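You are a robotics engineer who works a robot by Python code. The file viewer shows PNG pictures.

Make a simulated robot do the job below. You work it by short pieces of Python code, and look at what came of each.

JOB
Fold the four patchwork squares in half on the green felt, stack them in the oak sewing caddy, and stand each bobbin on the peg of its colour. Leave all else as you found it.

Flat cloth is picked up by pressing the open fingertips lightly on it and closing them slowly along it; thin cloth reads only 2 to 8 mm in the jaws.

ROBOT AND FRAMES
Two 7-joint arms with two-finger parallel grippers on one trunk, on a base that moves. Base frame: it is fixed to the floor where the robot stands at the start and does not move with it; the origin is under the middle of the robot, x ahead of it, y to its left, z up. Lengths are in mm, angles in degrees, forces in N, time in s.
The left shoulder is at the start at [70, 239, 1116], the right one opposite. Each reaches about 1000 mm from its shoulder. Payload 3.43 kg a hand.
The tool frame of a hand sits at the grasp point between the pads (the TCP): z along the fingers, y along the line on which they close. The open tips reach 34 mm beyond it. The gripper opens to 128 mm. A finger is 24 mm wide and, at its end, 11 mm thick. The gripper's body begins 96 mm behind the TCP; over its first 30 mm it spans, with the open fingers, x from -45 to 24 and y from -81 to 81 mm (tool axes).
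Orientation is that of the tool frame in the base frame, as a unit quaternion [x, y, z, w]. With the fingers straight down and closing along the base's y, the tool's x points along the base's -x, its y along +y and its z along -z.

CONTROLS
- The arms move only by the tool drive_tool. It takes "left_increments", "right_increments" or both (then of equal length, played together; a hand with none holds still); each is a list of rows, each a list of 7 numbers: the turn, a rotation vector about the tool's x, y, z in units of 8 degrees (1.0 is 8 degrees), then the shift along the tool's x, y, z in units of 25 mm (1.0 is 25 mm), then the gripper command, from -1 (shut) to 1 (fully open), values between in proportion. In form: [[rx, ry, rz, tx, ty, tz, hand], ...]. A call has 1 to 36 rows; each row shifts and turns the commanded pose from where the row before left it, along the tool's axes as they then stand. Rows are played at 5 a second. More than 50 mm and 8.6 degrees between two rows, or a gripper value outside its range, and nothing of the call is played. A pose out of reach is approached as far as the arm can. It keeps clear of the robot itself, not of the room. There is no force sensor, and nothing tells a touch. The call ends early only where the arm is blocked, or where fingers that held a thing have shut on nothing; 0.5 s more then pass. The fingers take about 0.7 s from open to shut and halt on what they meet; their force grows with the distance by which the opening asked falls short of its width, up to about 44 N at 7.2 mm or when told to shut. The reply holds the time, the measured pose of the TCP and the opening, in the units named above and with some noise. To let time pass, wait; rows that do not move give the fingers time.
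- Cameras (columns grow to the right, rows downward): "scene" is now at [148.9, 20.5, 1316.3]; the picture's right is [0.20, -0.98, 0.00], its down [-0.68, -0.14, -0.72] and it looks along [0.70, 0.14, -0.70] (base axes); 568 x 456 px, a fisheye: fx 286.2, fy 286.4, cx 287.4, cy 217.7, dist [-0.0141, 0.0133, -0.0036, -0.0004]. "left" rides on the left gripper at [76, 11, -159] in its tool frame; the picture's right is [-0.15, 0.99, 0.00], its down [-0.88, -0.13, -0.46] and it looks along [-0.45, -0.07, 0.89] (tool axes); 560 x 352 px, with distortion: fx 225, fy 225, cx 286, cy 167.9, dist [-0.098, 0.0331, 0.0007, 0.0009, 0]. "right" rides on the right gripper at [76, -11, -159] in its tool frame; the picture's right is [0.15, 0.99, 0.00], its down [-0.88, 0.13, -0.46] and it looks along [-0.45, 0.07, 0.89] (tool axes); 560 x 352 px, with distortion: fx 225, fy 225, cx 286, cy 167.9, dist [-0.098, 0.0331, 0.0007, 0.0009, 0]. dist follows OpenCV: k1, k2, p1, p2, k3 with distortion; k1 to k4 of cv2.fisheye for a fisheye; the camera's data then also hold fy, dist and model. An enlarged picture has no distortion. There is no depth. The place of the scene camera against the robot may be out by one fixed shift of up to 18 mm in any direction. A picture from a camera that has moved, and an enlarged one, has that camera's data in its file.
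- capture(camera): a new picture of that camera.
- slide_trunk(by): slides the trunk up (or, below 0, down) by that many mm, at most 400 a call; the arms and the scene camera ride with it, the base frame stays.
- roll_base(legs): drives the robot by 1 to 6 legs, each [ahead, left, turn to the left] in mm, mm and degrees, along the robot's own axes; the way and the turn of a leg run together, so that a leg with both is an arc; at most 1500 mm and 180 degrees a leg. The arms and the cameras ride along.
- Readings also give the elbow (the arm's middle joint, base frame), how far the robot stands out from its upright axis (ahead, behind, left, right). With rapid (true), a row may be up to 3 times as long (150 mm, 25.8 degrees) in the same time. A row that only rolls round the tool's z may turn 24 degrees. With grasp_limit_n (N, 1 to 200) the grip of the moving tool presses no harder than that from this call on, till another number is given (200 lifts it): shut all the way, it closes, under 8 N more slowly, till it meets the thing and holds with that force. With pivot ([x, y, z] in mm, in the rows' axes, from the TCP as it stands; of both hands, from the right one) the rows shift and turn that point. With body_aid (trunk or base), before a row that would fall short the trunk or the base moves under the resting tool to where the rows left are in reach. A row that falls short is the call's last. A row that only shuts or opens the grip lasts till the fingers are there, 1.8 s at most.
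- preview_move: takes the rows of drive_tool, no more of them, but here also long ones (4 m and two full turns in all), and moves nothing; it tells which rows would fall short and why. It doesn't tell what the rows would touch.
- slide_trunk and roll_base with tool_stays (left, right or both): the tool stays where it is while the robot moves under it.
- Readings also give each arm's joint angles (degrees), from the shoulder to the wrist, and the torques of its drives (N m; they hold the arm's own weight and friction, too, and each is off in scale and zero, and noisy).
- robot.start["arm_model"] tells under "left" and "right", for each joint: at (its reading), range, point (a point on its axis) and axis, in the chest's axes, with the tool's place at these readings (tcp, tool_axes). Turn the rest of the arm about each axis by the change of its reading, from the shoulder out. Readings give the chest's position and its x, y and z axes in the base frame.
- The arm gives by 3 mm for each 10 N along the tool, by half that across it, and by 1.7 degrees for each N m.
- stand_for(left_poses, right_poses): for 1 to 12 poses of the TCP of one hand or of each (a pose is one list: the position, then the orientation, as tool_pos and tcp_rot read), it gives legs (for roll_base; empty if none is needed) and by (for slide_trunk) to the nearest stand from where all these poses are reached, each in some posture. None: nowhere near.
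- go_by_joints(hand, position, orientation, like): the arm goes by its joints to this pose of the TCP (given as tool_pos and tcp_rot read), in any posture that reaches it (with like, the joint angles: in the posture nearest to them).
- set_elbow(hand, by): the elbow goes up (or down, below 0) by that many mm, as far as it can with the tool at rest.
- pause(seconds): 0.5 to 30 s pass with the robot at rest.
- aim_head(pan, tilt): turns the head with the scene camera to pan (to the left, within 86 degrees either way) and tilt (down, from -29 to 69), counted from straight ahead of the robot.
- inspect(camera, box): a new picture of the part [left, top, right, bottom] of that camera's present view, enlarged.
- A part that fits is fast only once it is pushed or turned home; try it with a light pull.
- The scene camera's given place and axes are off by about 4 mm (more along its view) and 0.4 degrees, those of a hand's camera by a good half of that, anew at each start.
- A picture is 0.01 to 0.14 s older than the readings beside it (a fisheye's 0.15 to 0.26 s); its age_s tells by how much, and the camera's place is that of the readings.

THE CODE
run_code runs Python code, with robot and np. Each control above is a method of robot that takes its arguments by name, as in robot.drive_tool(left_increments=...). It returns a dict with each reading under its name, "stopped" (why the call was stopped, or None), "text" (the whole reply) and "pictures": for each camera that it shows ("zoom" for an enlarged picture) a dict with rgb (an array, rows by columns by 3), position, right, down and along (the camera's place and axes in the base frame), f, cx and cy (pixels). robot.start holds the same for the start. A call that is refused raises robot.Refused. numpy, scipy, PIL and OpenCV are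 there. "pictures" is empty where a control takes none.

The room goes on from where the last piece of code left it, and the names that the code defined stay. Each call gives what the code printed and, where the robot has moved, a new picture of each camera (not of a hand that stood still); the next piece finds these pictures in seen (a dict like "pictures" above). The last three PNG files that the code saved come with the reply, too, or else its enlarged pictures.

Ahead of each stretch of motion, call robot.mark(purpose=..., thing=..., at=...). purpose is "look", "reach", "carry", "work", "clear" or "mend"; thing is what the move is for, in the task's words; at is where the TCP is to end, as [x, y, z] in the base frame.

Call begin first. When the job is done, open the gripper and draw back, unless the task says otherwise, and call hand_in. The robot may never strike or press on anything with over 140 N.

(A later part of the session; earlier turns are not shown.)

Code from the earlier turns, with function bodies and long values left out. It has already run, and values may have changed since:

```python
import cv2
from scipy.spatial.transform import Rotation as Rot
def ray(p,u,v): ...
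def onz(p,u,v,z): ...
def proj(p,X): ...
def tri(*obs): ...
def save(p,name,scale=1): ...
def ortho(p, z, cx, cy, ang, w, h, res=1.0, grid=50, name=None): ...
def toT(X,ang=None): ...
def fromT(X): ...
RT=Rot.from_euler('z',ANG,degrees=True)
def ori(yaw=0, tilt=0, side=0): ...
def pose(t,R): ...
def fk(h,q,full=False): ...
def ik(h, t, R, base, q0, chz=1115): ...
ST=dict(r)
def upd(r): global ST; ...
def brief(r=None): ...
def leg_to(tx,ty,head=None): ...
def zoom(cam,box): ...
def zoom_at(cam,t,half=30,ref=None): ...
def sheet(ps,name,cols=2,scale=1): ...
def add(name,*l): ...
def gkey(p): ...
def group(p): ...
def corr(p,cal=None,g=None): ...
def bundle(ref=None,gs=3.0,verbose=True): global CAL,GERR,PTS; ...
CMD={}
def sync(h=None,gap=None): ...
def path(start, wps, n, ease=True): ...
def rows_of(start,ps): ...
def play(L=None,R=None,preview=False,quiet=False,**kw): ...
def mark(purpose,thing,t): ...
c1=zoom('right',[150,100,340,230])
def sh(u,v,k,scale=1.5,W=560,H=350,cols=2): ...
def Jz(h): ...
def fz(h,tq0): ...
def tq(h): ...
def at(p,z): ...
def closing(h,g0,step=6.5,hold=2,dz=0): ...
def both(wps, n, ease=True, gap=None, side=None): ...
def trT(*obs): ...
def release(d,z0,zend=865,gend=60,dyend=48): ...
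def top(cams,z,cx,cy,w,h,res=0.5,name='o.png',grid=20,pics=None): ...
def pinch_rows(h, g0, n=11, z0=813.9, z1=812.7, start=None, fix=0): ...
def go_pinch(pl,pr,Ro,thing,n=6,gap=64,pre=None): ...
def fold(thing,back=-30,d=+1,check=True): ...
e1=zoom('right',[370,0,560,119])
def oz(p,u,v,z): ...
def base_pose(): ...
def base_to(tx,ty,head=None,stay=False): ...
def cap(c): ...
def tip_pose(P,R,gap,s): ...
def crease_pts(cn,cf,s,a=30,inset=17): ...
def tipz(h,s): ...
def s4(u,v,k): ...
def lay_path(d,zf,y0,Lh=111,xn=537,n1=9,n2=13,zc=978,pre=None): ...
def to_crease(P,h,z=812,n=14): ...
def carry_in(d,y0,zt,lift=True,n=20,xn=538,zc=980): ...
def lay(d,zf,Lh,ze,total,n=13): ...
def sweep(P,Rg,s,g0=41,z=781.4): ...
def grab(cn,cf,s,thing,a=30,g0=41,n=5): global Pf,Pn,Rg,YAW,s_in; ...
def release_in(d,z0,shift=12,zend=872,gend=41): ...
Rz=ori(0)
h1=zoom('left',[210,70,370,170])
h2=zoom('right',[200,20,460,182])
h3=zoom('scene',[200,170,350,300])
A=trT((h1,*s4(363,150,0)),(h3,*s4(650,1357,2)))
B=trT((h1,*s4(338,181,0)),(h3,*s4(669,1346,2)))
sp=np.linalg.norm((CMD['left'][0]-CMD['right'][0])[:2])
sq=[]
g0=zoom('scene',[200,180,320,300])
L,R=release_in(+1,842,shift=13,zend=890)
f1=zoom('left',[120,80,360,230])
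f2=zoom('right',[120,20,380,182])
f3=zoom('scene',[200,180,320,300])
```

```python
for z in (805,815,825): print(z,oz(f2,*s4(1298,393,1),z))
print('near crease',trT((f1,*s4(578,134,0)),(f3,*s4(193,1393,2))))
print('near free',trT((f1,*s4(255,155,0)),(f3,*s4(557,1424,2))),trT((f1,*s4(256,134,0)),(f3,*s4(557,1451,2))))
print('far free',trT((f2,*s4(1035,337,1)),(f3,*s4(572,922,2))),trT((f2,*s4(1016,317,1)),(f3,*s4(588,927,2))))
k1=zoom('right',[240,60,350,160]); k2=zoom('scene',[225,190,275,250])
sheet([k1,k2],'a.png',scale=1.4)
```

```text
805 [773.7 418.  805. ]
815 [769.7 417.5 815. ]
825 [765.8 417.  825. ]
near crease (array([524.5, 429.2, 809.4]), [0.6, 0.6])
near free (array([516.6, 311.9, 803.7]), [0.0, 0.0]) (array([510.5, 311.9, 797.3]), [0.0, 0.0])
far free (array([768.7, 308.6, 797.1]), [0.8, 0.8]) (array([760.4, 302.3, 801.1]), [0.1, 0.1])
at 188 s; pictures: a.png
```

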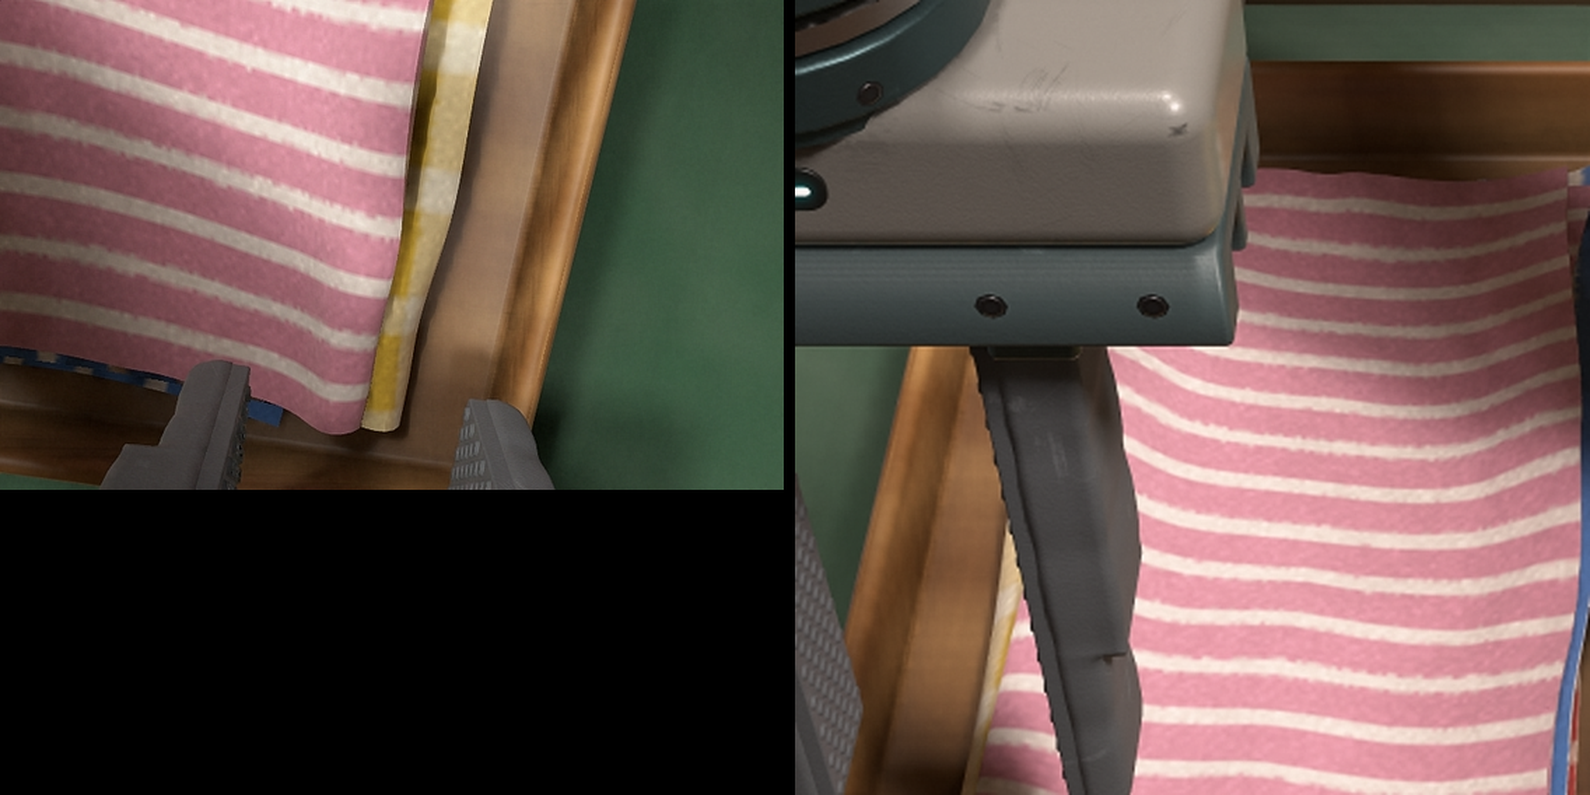

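```python
Rb=ori(0,15)
def grasp_pose(top,gap,R=None,dz=0):
    R=R or Rb
    tip=np.array([top[0]+3,top[1],top[2]-17+dz])
    return (tip-(RT.inv()*R).apply([0,0,34]),R,gap)
for h,cs in (('left',('white','blue')),('right',('purple','green','yellow','red'))):
    q=np.array(ST[h+'_joint angles'])
    for c in cs:
        for nm,X in (('b',PTS['b_'+c]),('p',PTS['p_'+c]+[0,0,15]),('p+',PTS['p_'+c]+[0,0,70])):
            q,e=ik(h,grasp_pose(X,40)[0],Rb,(65,55),q); print(h,c,nm,q.round(),round(e,1))
def size(p,px,X): 
    c=corr(p); d=(fromT(X)-c['position'])@c['along']; return px*d/p['f']
print('flange',size(c1,119/1.5,PTS['b_purple']),'hole',size(c1,32/1.5,PTS['b_purple']))
print('peg',size(e1,35/1.5,PTS['p_blue']-[0,0,12]),'tip',size(e1,19/1.5,PTS['p_blue']))
```

```text
left white b [  92.    5. -102.   69.   82.  -73.   67.] 0.0
left white p [  96.   35. -104.   95.   80.  -71.   62.] 0.0
left white p+ [ 100.   36. -102.   95.   85.  -75.   60.] 0.0
left blue b [  93.   16. -103.   78.   82.  -72.   65.] 0.0
left blue p [  97.   42. -105.  115.   75.  -74.   76.] 0.0
left blue p+ [ 102.   42. -103.  116.   81.  -78.   74.] 0.0
right purple b [  84.   45.  -89.   85. -104.   76. -138.] 0.0
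right purple p [  86.  -11.  -90.   66. -108.   86. -102.] 0.0
right purple p+ [  90.  -11.  -87.   67. -105.   89. -102.] 0.0
right green b [  84.   40.  -88.   86. -105.   78. -133.] 0.0
right green p [  85.   -9.  -90.   86. -110.   92.  -85.] 0.0
right green p+ [  89.   -9.  -86.   87. -106.   95.  -86.] 0.0
right yellow b [  82.   52.  -85.   86. -103.   76. -145.] 0.0
right yellow p [  82.   -9.  -88.   94. -112.   97.  -78.] 0.0
right yellow p+ [  87.  -10.  -84.   94. -107.  100.  -78.] 0.0
right red b [  82.   24.  -85.   85. -110.   84. -119.] 0.0
right red p [  81.  -11.  -88.  101. -112.  101.  -71.] 0.0
right red p+ [  85.  -11.  -83.  101. -108.  105.  -71.] 0.0
flange 31.70381520221073 hole 8.525395684628094
peg 7.907156677328698 tip 4.066206617874022
at 188 s; pictures: none, as the robot has not moved
```

```python
mark('reach','white bobbin',grasp_pose(PTS['b_white'],46)[0])
r=base_to(65,55)
sA=zoom('scene',[120,180,240,300])
hl=grasp_pose(PTS['b_white'],47,dz=42); hr=grasp_pose(PTS['b_purple'],47,dz=42)
R=path(CMD['right'],[([765,-150,900],ori(0,12),47),hr],14)
L=[CMD['left']]*4+path(CMD['left'],[([740,30,897],ori(0,12),47),hl],12)
play(L,R,preview=True)
save(sA,'a.png',1.5)
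```

```text
t 189.7 stopped None base [65.8 48.7] 23.8 chest z 1115.5
  left [558.3 164.1 889.3] z [-0.004 -0.009 -1.   ] y [ 0.004  1.    -0.009] gap 41.3 q [98.0, 33.0, -97.9, 121.6, 93.9, -83.2, 87.8] tq [25.55, 0.12, 10.29, -1.76, -0.04, 0.17, 0.05]
  right [777.2 163.6 888.8] z [ 0.001 -0.006 -1.   ] y [ 0.002  1.    -0.006] gap 40.6 q [90.1, -8.0, -87.3, 47.6, -92.1, 92.0, -124.4] tq [45.17, 1.67, 5.24, 0.67, -0.13, -0.09, 0.01]
every row is in reach
at 190 s; pictures: scene, right, left, a.png
```

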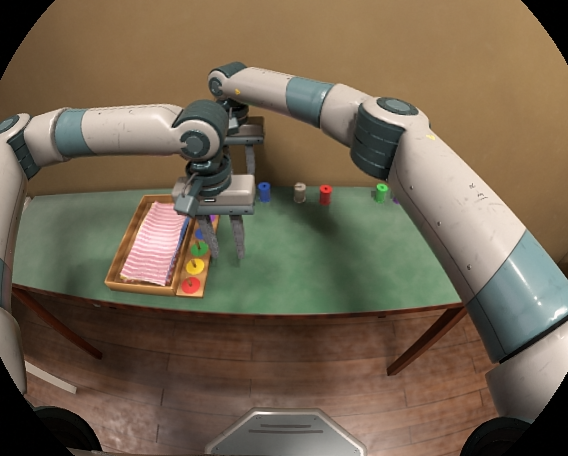

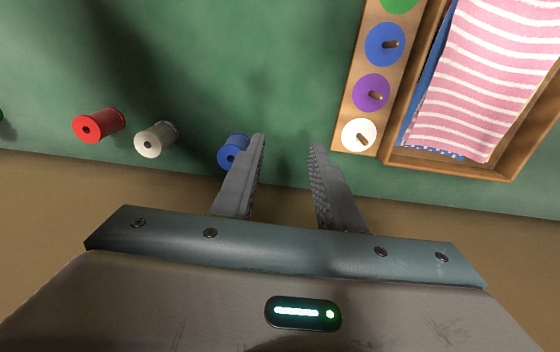

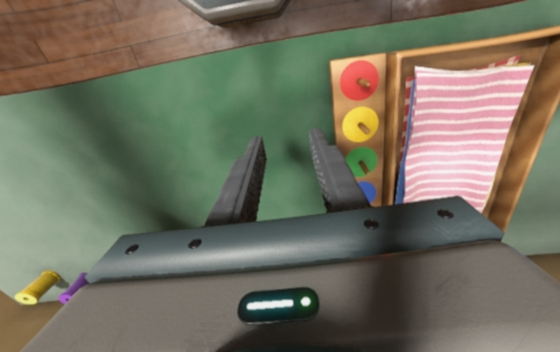

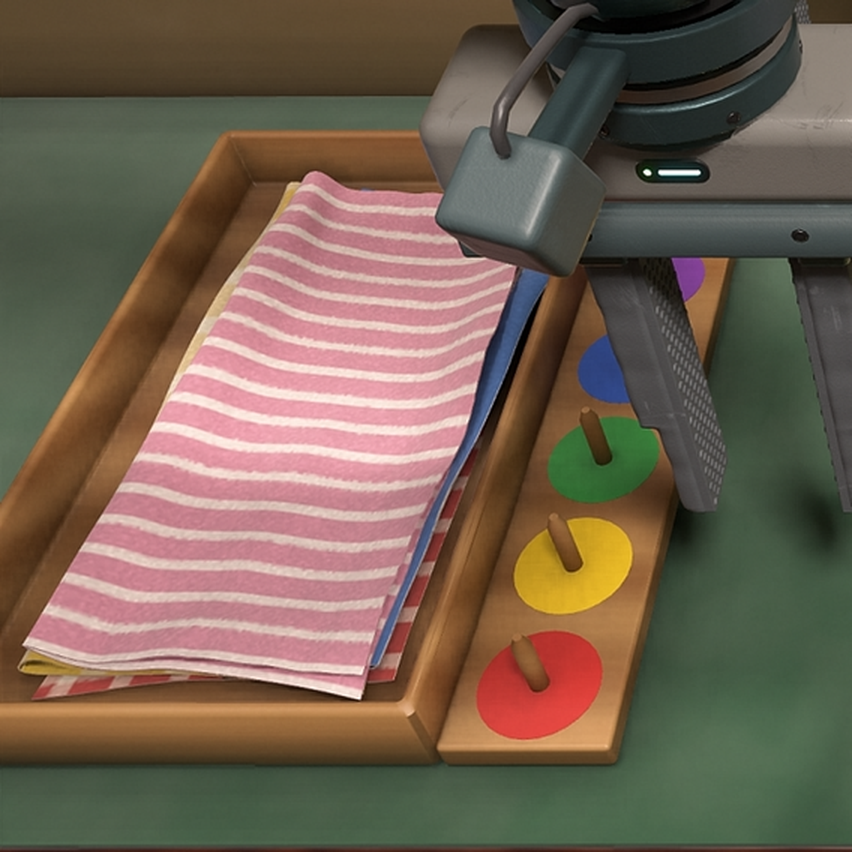

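```python
pA=zoom('right',[320,20,440,160]); pB=zoom('left',[320,50,420,190])
play(L,R)
def look_b(h,top,half=45):
    p=cap(h); u,v=proj(corr(p),fromT(top))[0]
    return zoom(h,[u-half,v-half*0.625,u+half,v+half*0.625])
bl=look_b('left',PTS['b_white']); br=look_b('right',PTS['b_purple'],half=70)
def dot(p,pts,col=(0,255,255)):
    im=p['rgb'].copy()
    for X in pts:
        u,v=proj(corr(p),fromT(X))[0]; cv2.drawMarker(im,(int(round(u)),int(round(v))),col,cv2.MARKER_CROSS,9,1)
    return im
pg=[PTS['p_'+c] for c in ('red','yellow','green','blue','purple','white')]
sheet([dot(bl,[PTS['b_white']]),dot(br,[PTS['b_purple']]),dot(pA,pg),dot(pB,pg)],'a.png',scale=1.5)
```

```text
t 194.3 stopped None base [65.8 48.1] 23.8 chest z 1115.1
  left [801.   11.7 880.8] z [ 0.257  0.008 -0.966] y [0.001 1.    0.008] gap 47.4 q [94.6, 6.0, -98.5, 71.7, 82.6, -78.0, 67.2] tq [33.21, 2.16, 10.3, -2.6, -0.26, 0.09, 0.17]
  right [ 798.7 -274.   880.5] z [ 0.259  0.008 -0.966] y [-0.003  1.     0.008] gap 46.7 q [87.9, 45.5, -87.0, 87.0, -101.5, 79.7, -137.9] tq [37.71, 2.41, 7.3, 1.45, -0.3, -0.37, 0.06]
  err left [ 0.6 -0.8 -0.4] 0.5
  err right [ 1.  -0.6 -0.9] 0.46
at 194 s; pictures: scene, right, left, a.png
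```

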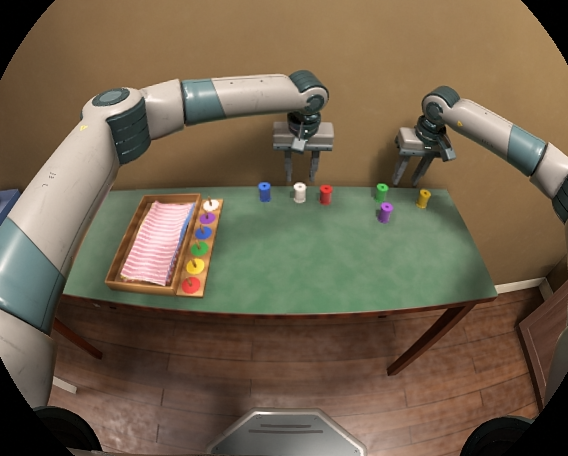

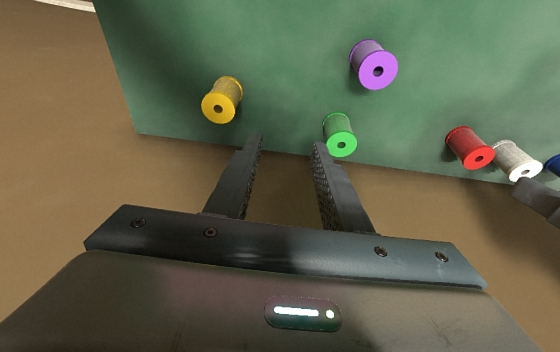

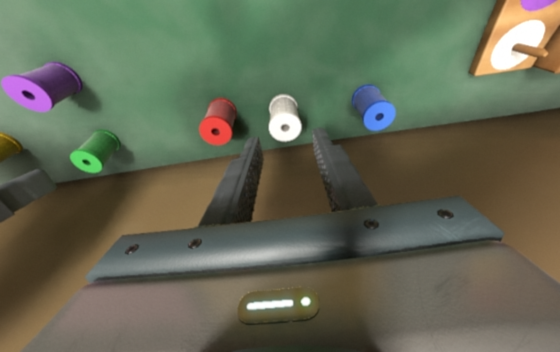

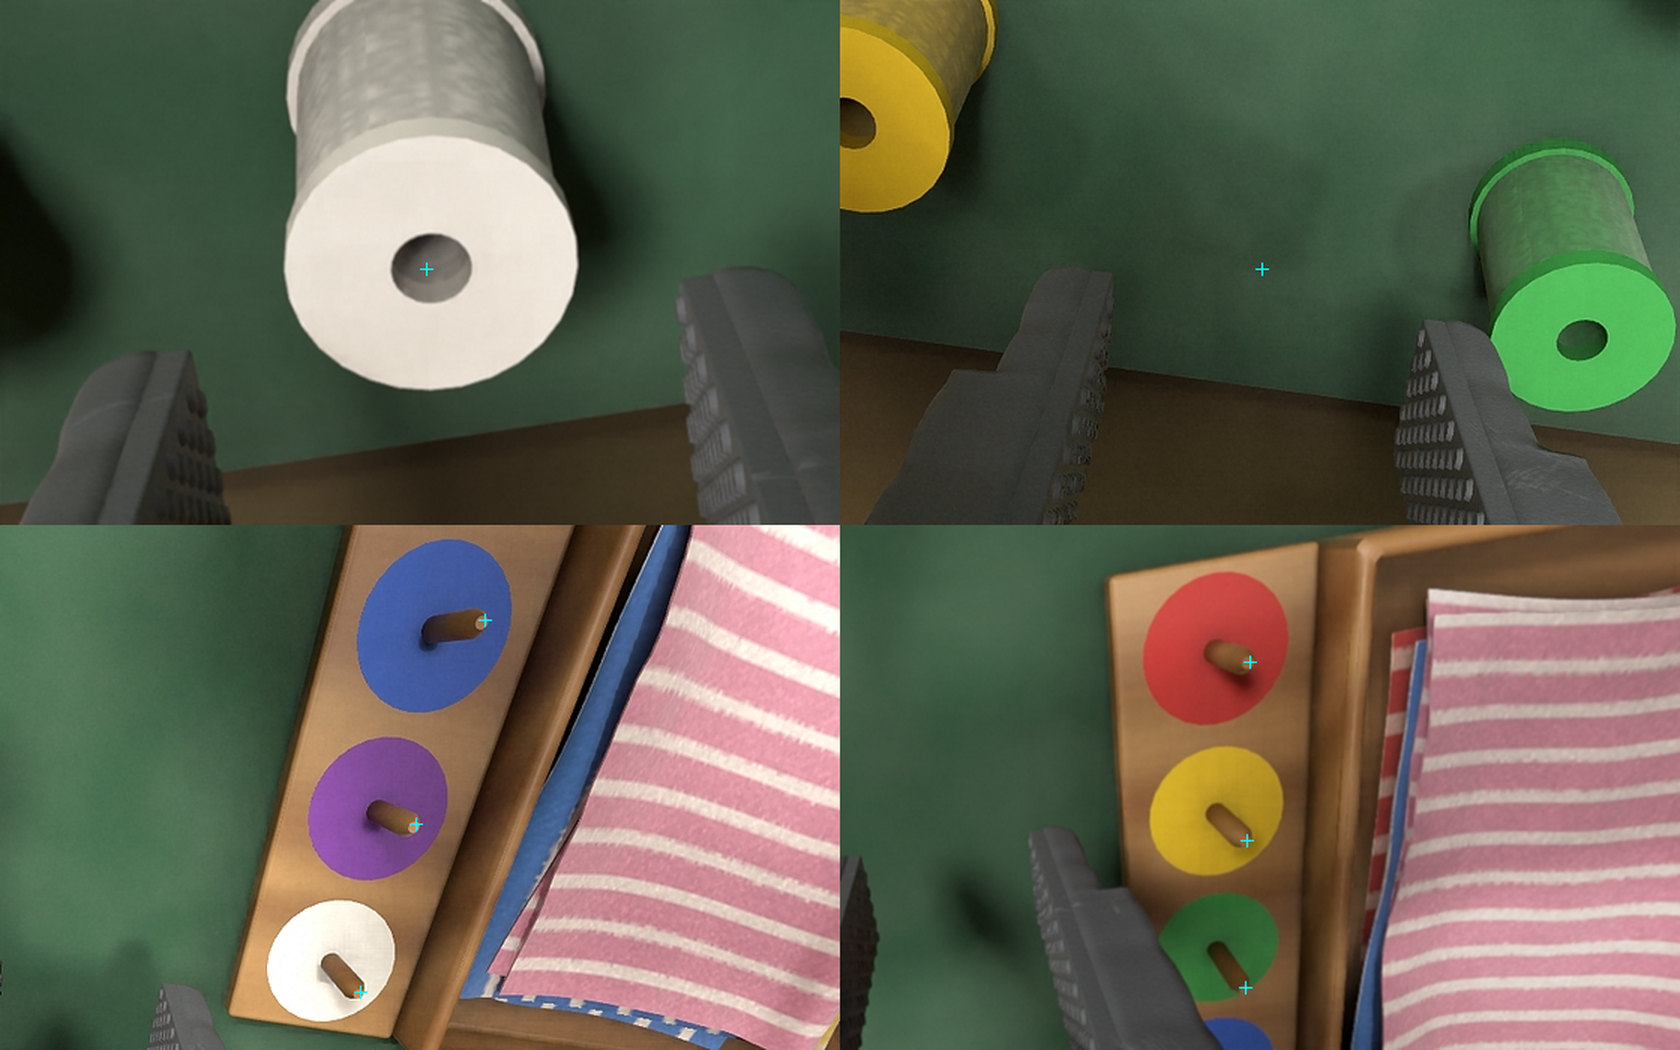

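```python
m1=zoom('right',[190,25,410,162]); m2=zoom('left',[0,50,220,187]); m3=zoom('scene',[365,170,445,235]); m4=zoom('scene',[250,165,340,225])
sheet([m1,m2,m3,m4],'a.png',scale=1.4)
bs=[PTS['b_'+c] for c in ('red','yellow','green','blue','purple','white')]
sheet([dot(m1,bs),dot(m2,bs),dot(m3,bs),dot(m4,bs)],'a.png',scale=1.4)
```

```text
at 194 s; pictures: a.png
```

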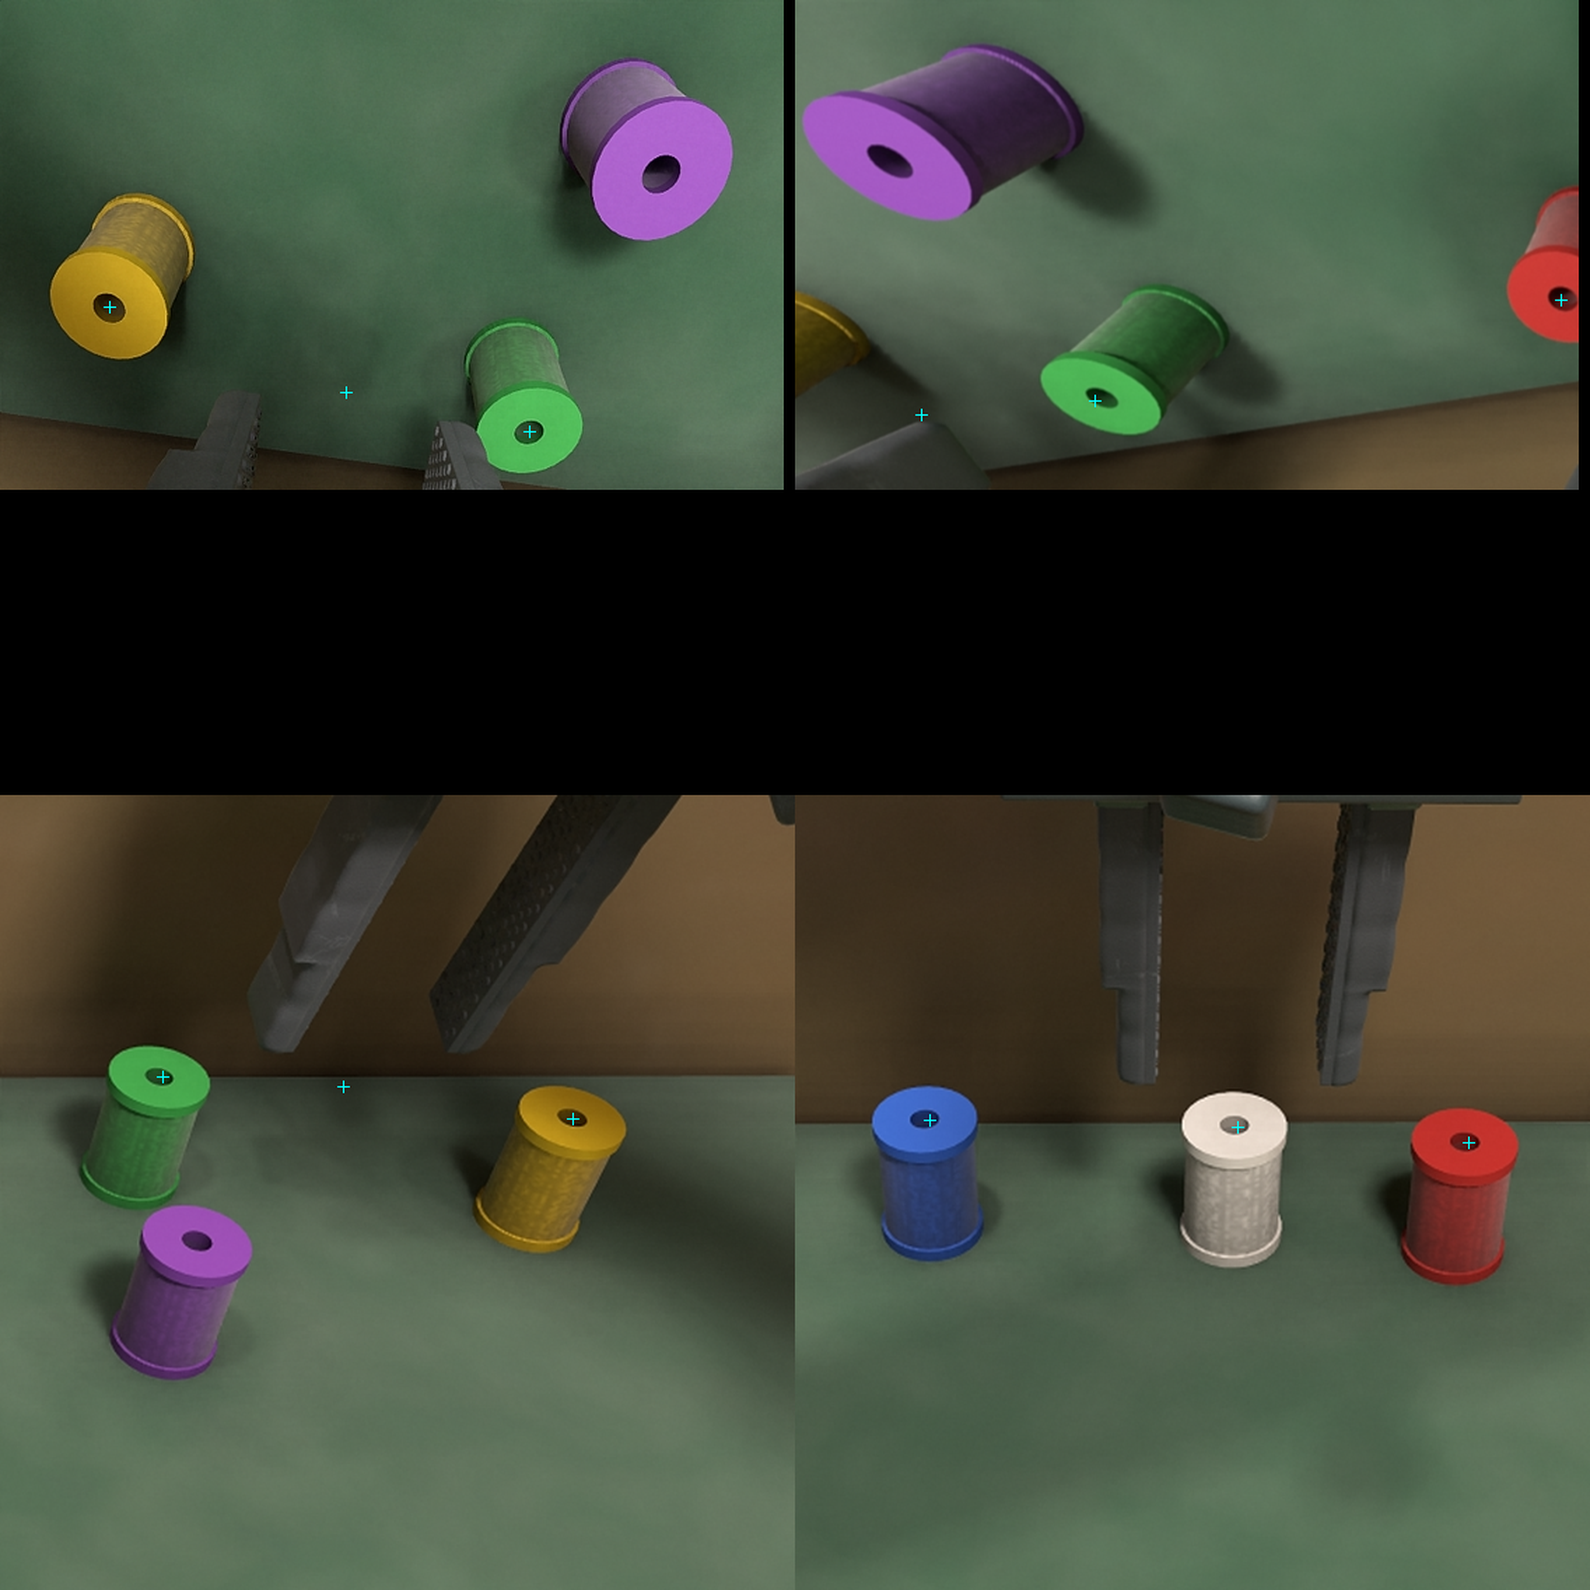

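```python
X,e=trT((m1,*s4(661,173,0)),(m2,*s4(890,161,1)),(m3,*s4(196,1241,2))); print(X,e)
BT={c:PTS['b_'+c].copy() for c in ('red','yellow','green','blue','white')}
for c in BT: BT[c][2]=823.5
BT['purple']=oz(m1,*s4(661,173,0),823.5); BT['white']=oz(bl,*sh(431,267.5,0),823.5); print(BT['purple'],BT['white'])
sync()
gl=grasp_pose(BT['white'],47); gr=grasp_pose(BT['purple'],47)
R=path(CMD['right'],[grasp_pose(BT['purple'],47,dz=32)],6)
L=path(CMD['left'],[gl],6)
mark('reach','white bobbin and purple bobbin',gl[0]); play(L,R,quiet=True)
br=look_b('right',BT['purple']); bl=look_b('left',BT['white'])
sheet([dot(bl,[BT['white']]),dot(br,[BT['purple']])],'a.png',scale=1.5); brief()
```

```text
[ 730.3 -207.5  822.6] [0.3, 0.4, 0.5]
[ 729.9 -208.2  823.5] [806.   13.2 823.5]
t 196.1 stopped None base [65.8 48.1] 23.8 chest z 1114.3
  left [800.4  13.1 840.2] z [ 0.258  0.002 -0.966] y [0.002 1.    0.002] gap 47.4 q [92.1, 6.0, -100.9, 71.6, 81.2, -74.5, 68.0] tq [32.54, 1.39, 9.74, -2.36, -0.28, 0.15, 0.17]
  right [ 723.3 -208.8  871.1] z [ 0.263 -0.001 -0.965] y [-0.002  1.    -0.001] gap 46.7 q [87.1, 46.4, -87.8, 105.1, -105.2, 82.8, -120.7] tq [34.78, 1.38, 7.52, 0.86, -0.19, -0.3, 0.0]
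at 196 s; pictures: scene, right, left, a.png
```

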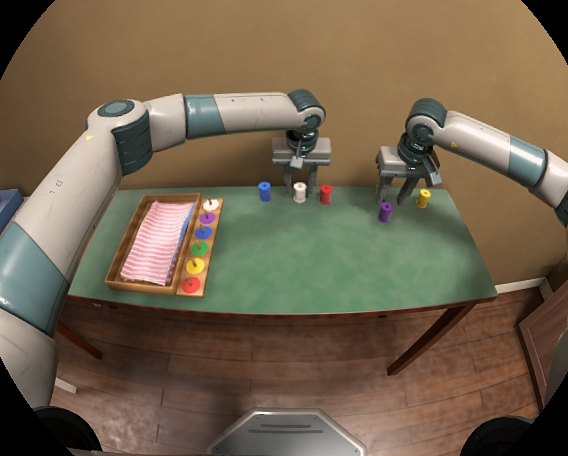

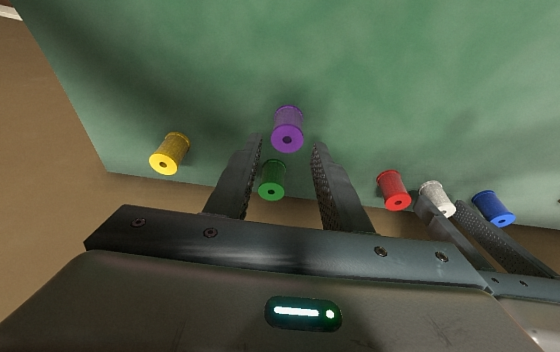

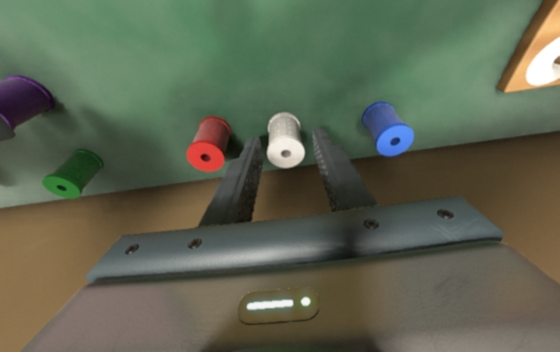

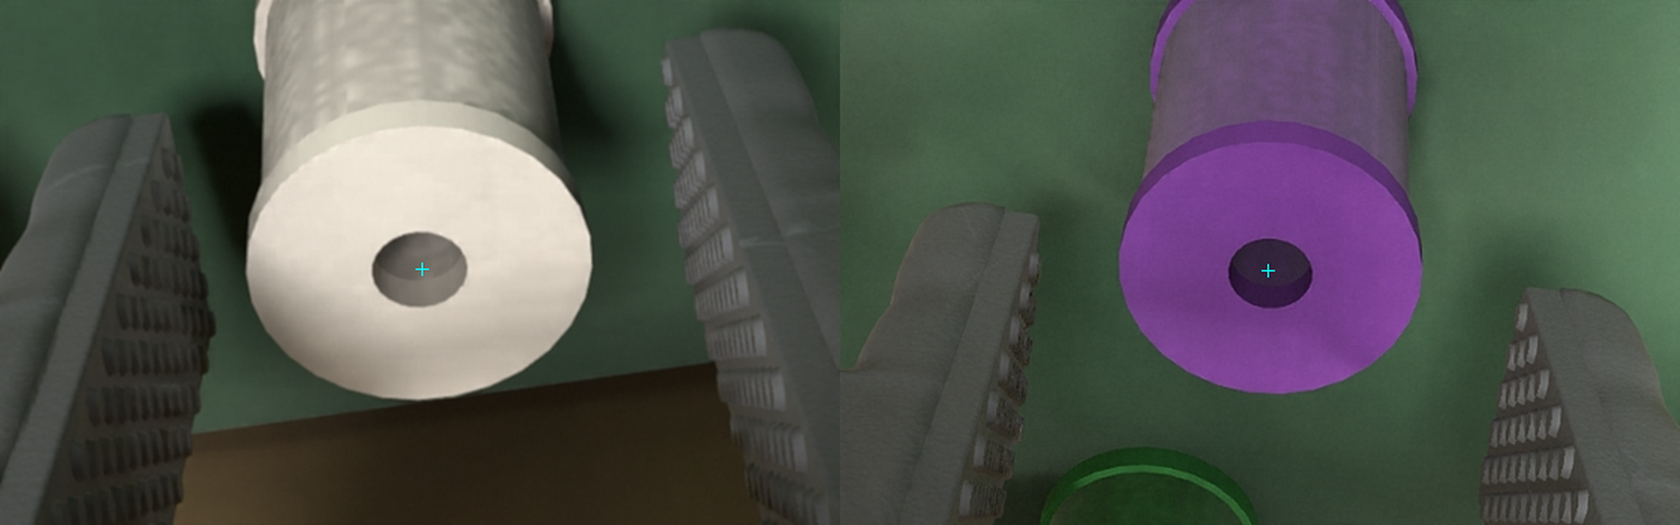

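```python
def tool_of(p):
    h=p['cam']; return np.array(p['st'][h+'_tool_pos']),Rot.from_quat(p['st'][h+'_tcp_rot'])
def in_tool(p,u,v,zt):
    o,d=ray(corr(p),u,v); P,R=tool_of(p); o=R.inv().apply(o-P); d=R.inv().apply(d); return (o+d*(zt-o[2])/d[2]).round(2)
def to_tool(p,X): P,R=tool_of(p); return R.inv().apply(fromT(X)-P).round(2)
print('left tips',in_tool(bl,*sh(167,113,0),34),in_tool(bl,*sh(667,39,0),34),'bobbin',to_tool(bl,oz(bl,*sh(420,269,0),823.5)))
print('right tips',in_tool(br,*sh(1038,214,1),34),in_tool(br,*sh(1527,289,1),34),'bobbin',to_tool(br,oz(br,*sh(1270,273,1),823.5)))
```

```text
left tips [ 11.91 -23.05  34.  ] [12.09 25.91 34.  ] bobbin [-1.09 -0.1  17.57]
right tips [ 13.27 -23.16  34.  ] [12.93 25.5  34.  ] bobbin [ 5.9   0.91 47.73]
at 196 s; pictures: none, as the robot has not moved
```

```python
OFF={'left':np.array([0,1.43,0]),'right':np.array([1.0,1.17,0])}
def gp(h,top,gap,dz=0):
    t,R,g=grasp_pose(top,gap,dz=dz); return (t-(RT.inv()*R).apply(OFF[h]),R,g)
BT['purple']=oz(br,*sh(1270,273,1),823.5); BT['white']=oz(bl,*sh(420,269,0),823.5)
def shut(p): return [(p[0],p[1],38.0),(p[0],p[1],0.0)]
gl=gp('left',BT['white'],47); gr=gp('right',BT['purple'],47)
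R=path(CMD['right'],[gr],4)+[gr]; L=path(CMD['left'],[(gl[0],gl[1],42)],5)
mark('reach','white bobbin and purple bobbin',gr[0]); play(L,R,quiet=True)
play(shut(gl),shut(gr),grasp_limit_n=15)
bl=zoom('left',[241,105,331,180]); br=zoom('right',[245,110,335,185])
sheet([dot(bl,[BT['white']]),dot(br,[BT['purple']])],'a.png',scale=1.5)
```

```text
t 199.8 stopped None base [65.8 48.1] 23.8 chest z 1113.4
  left [800.1  11.9 839.7] z [ 0.265 -0.004 -0.964] y [ 0.     1.    -0.004] gap 30.4 q [92.1, 6.1, -100.8, 72.1, 80.7, -74.2, 68.6] tq [32.37, 1.6, 10.53, -2.35, -0.16, 0.2, 0.1]
  right [ 724.7 -209.   839.8] z [ 0.257 -0.002 -0.966] y [ 0.004  1.    -0.001] gap 30.4 q [85.4, 46.1, -90.1, 104.2, -107.0, 79.8, -120.2] tq [34.2, 2.65, 7.4, 1.55, -0.19, -0.27, -0.01]
  err left [-0.1  0.3  0.4] 0.41
  err right [-0.6  0.   0.2] 0.29
at 200 s; pictures: scene, right, left, a.png
```

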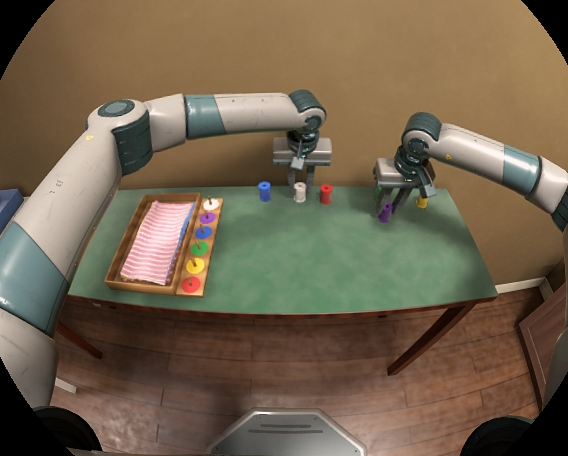

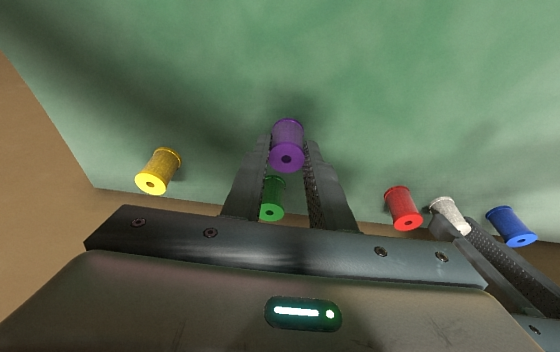

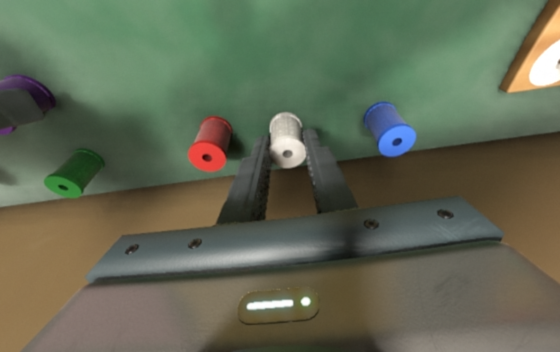

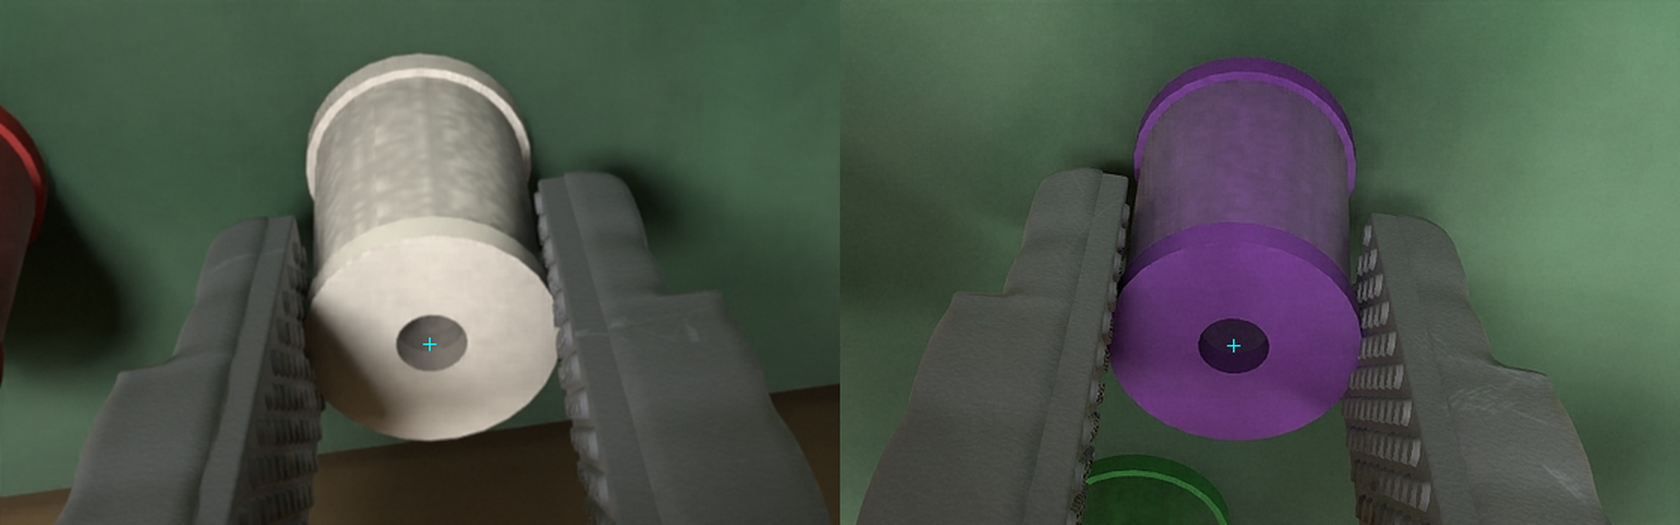

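```python
HOLD={}
def note_hold(h,top):
    P=np.array(ST[h+'_tool_pos']); R=Rot.from_quat(ST[h+'_tcp_rot'])
    HOLD[h]=(RT.inv()*R).inv().apply(np.array(top)-toT(P))
    print(h,'top in tool',HOLD[h].round(2))
note_hold('left',BT['white']); note_hold('right',BT['purple'])
BH=44.2; ZB=792.9
PEG={c:(PTS['p_'+c]+PTS['d_'+c])[:2]/2 for c in ('red','yellow','green','blue','purple','white')}; print(PEG)
def over(h,xy,zbot,gap=0.0):
    return (np.array([xy[0],xy[1],zbot+BH])-(RT.inv()*Rb).apply(HOLD[h]),Rb,gap)
def carry_b(h,c,n=12,zclear=838,zh=829,via=None):
    t=CMD[h][0]; e=over(h,PEG[c],zh); hi=over(h,PEG[c],zclear)[0][2]
    d=e[0]-t; d[2]=0; u=d/np.linalg.norm(d)
    w=[(t+[0,0,22],),(np.r_[(t+u*14)[:2],t[2]+50],)]+(via or [(np.r_[(t+u*55)[:2],hi+2],)])+[(np.r_[(e[0]-u*30)[:2],hi],),e]
    return path(CMD[h],w,n)
def peg_view(h,c,box=None):
    p=zoom(h,box or ([226,60,346,180] if h=='left' else [230,65,350,185])); im=p['rgb'].copy(); cp=corr(p)
    for k in PEG:
        th=np.linspace(0,2*np.pi,24,endpoint=False)
        for q in proj(cp,[fromT([PEG[k][0]+21*np.cos(a),PEG[k][1]+21*np.sin(a),ZB]) for a in th]): cv2.circle(im,(int(round(q[0])),int(round(q[1]))),1,(0,255,255),-1)
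        q=proj(cp,fromT([*PEG[k],822.1]))[0]; cv2.drawMarker(im,(int(round(q[0])),int(round(q[1]))),(0,255,255),cv2.MARKER_CROSS,7,1)
    P,R=tool_of(p); top=toT(P+R.apply(HOLD[h]))
    q=proj(cp,fromT(top))[0]; cv2.drawMarker(im,(int(round(q[0])),int(round(q[1]))),(255,0,255),cv2.MARKER_CROSS,9,1)
    for q in proj(cp,[fromT([top[0]+16*np.cos(a),top[1]+16*np.sin(a),top[2]-BH]) for a in np.linspace(np.pi/2,1.5*np.pi,9)]): cv2.circle(im,(int(round(q[0])),int(round(q[1]))),1,(255,0,255),-1)
    print('top now',top.round(1),'peg',PEG[c].round(1))
    return p,im
L=carry_b('left','white')
mark('carry','white bobbin',over('left',PEG['white'],ZB)[0]); play(L,None,grasp_limit_n=15)
pv,im=peg_view('left','white',[206,50,366,180]); sv=zoom('scene',[190,170,240,225])
sheet([im,sv],'a.png',scale=1.6)
```

```text
left top in tool [-1.39  1.17 17.18]
right top in tool [-1.09  1.19 17.16]
{'red': array([519.63840625, 251.0255165 ]), 'yellow': array([569.59245042, 251.15422837]), 'green': array([619.35918851, 251.21245009]), 'blue': array([669.08724071, 251.03205029]), 'purple': array([718.79115892, 251.12052228]), 'white': array([768.79732932, 251.20864327])}
t 203.4 stopped None base [65.8 48.1] 23.8 chest z 1114.7
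  left [762.5 250.2 888.8] z [ 0.262 -0.005 -0.965] y [ 0.001  1.    -0.005] gap 30.4 q [96.8, 37.1, -99.6, 96.7, 81.3, -75.9, 61.3] tq [28.9, 0.11, 11.23, -2.49, -0.28, 0.14, 0.2]
  right [ 724.7 -208.2  839.8] z [ 0.255 -0.002 -0.967] y [ 0.002  1.    -0.001] gap 30.4 q [85.3, 46.1, -90.1, 104.2, -107.1, 79.7, -120.3] tq [35.39, 2.69, 7.32, 1.5, -0.29, -0.24, 0.07]
  err left [-0.5  0.2 -0.6] 0.36
top now [768.3 251.3 872.6] peg [768.8 251.2]
at 203 s; pictures: scene, left, a.png
```

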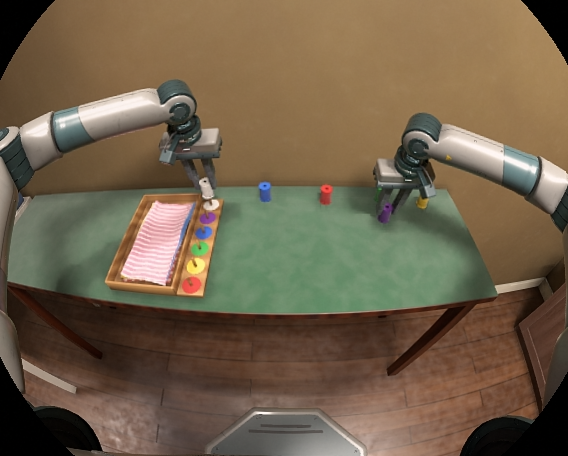

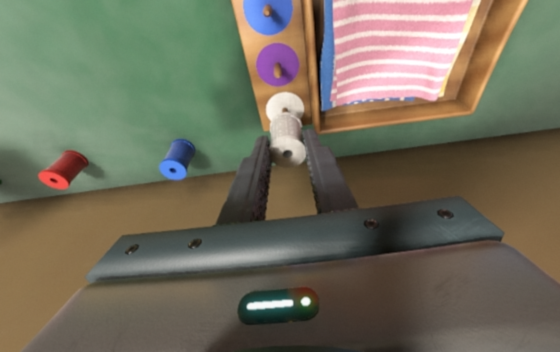

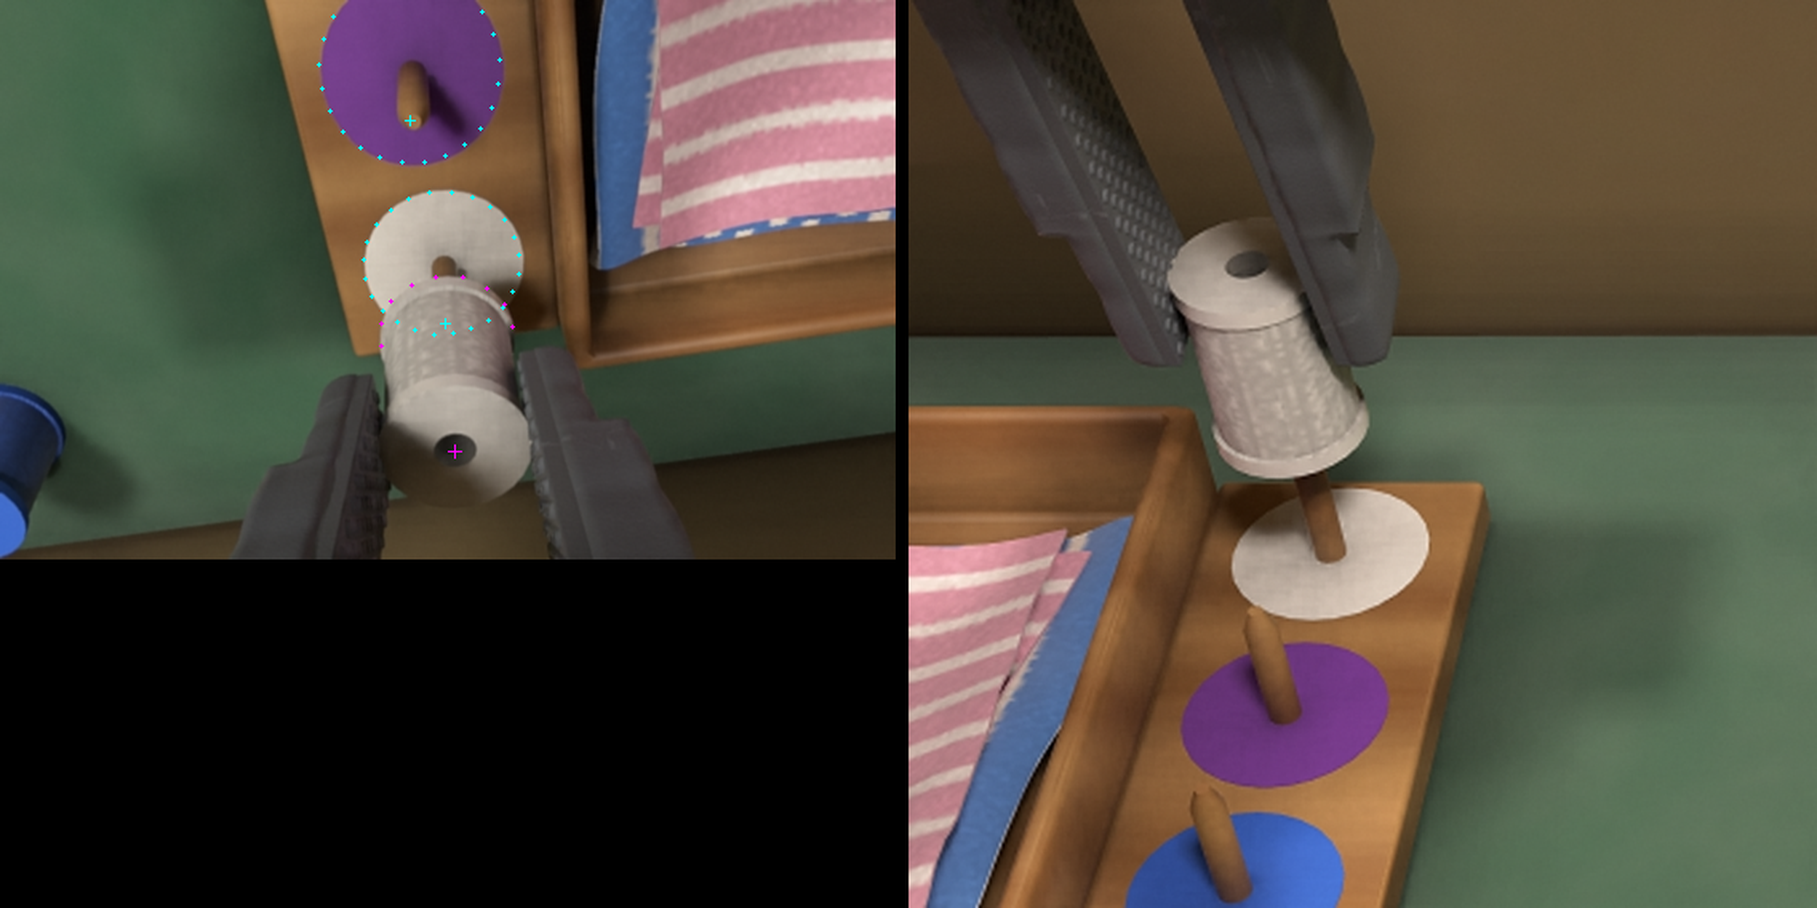

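```python
def insert(h,c,dxy=(0,0),zend=ZB+0.2):
    P=np.array(ST[h+'_tool_pos']); err=toT(P)-CMD[h][0]
    xy=PEG[c]+np.array(dxy)-0.7*err[:2]; t0=tq(h)
    a=[over(h,xy,z) for z in (826,822,818,814)]
    play(a if h=='left' else None,a if h=='right' else None,quiet=True,grasp_limit_n=15)
    f=fz(h,t0); e=toT(ST[h+'_tool_pos'])-CMD[h][0]; print('8 mm in: F',round(f,1),'err',e.round(1),'gap',ST[h+'_finger_gap'])
    if f>6 or e[2]-err[2]>2: print('BLOCKED?'); return False
    a=[over(h,xy,z-0.7*err[2]) for z in (808,802,797,zend+1,zend)]
    play(a if h=='left' else None,a if h=='right' else None,quiet=True,grasp_limit_n=15)
    f=fz(h,t0); e=toT(ST[h+'_tool_pos'])-CMD[h][0]; print('down: F',round(f,1),'err',e.round(1),'gap',ST[h+'_finger_gap'])
    return True
ok=insert('left','white',(0.2,0.5))
pv,im=peg_view('left','white',[206,50,366,180]); sv=zoom('scene',[190,170,240,225])
sheet([im,sv],'a.png',scale=1.6)
```

```text
8 mm in: F 0.3 err [ 0.2 -0.   0.1] gap 30.4
down: F -0.5 err [ 0.3  0.1 -0.6] gap 30.4
top now [769.7 251.7 837.2] peg [768.8 251.2]
at 206 s; pictures: scene, left, a.png
```

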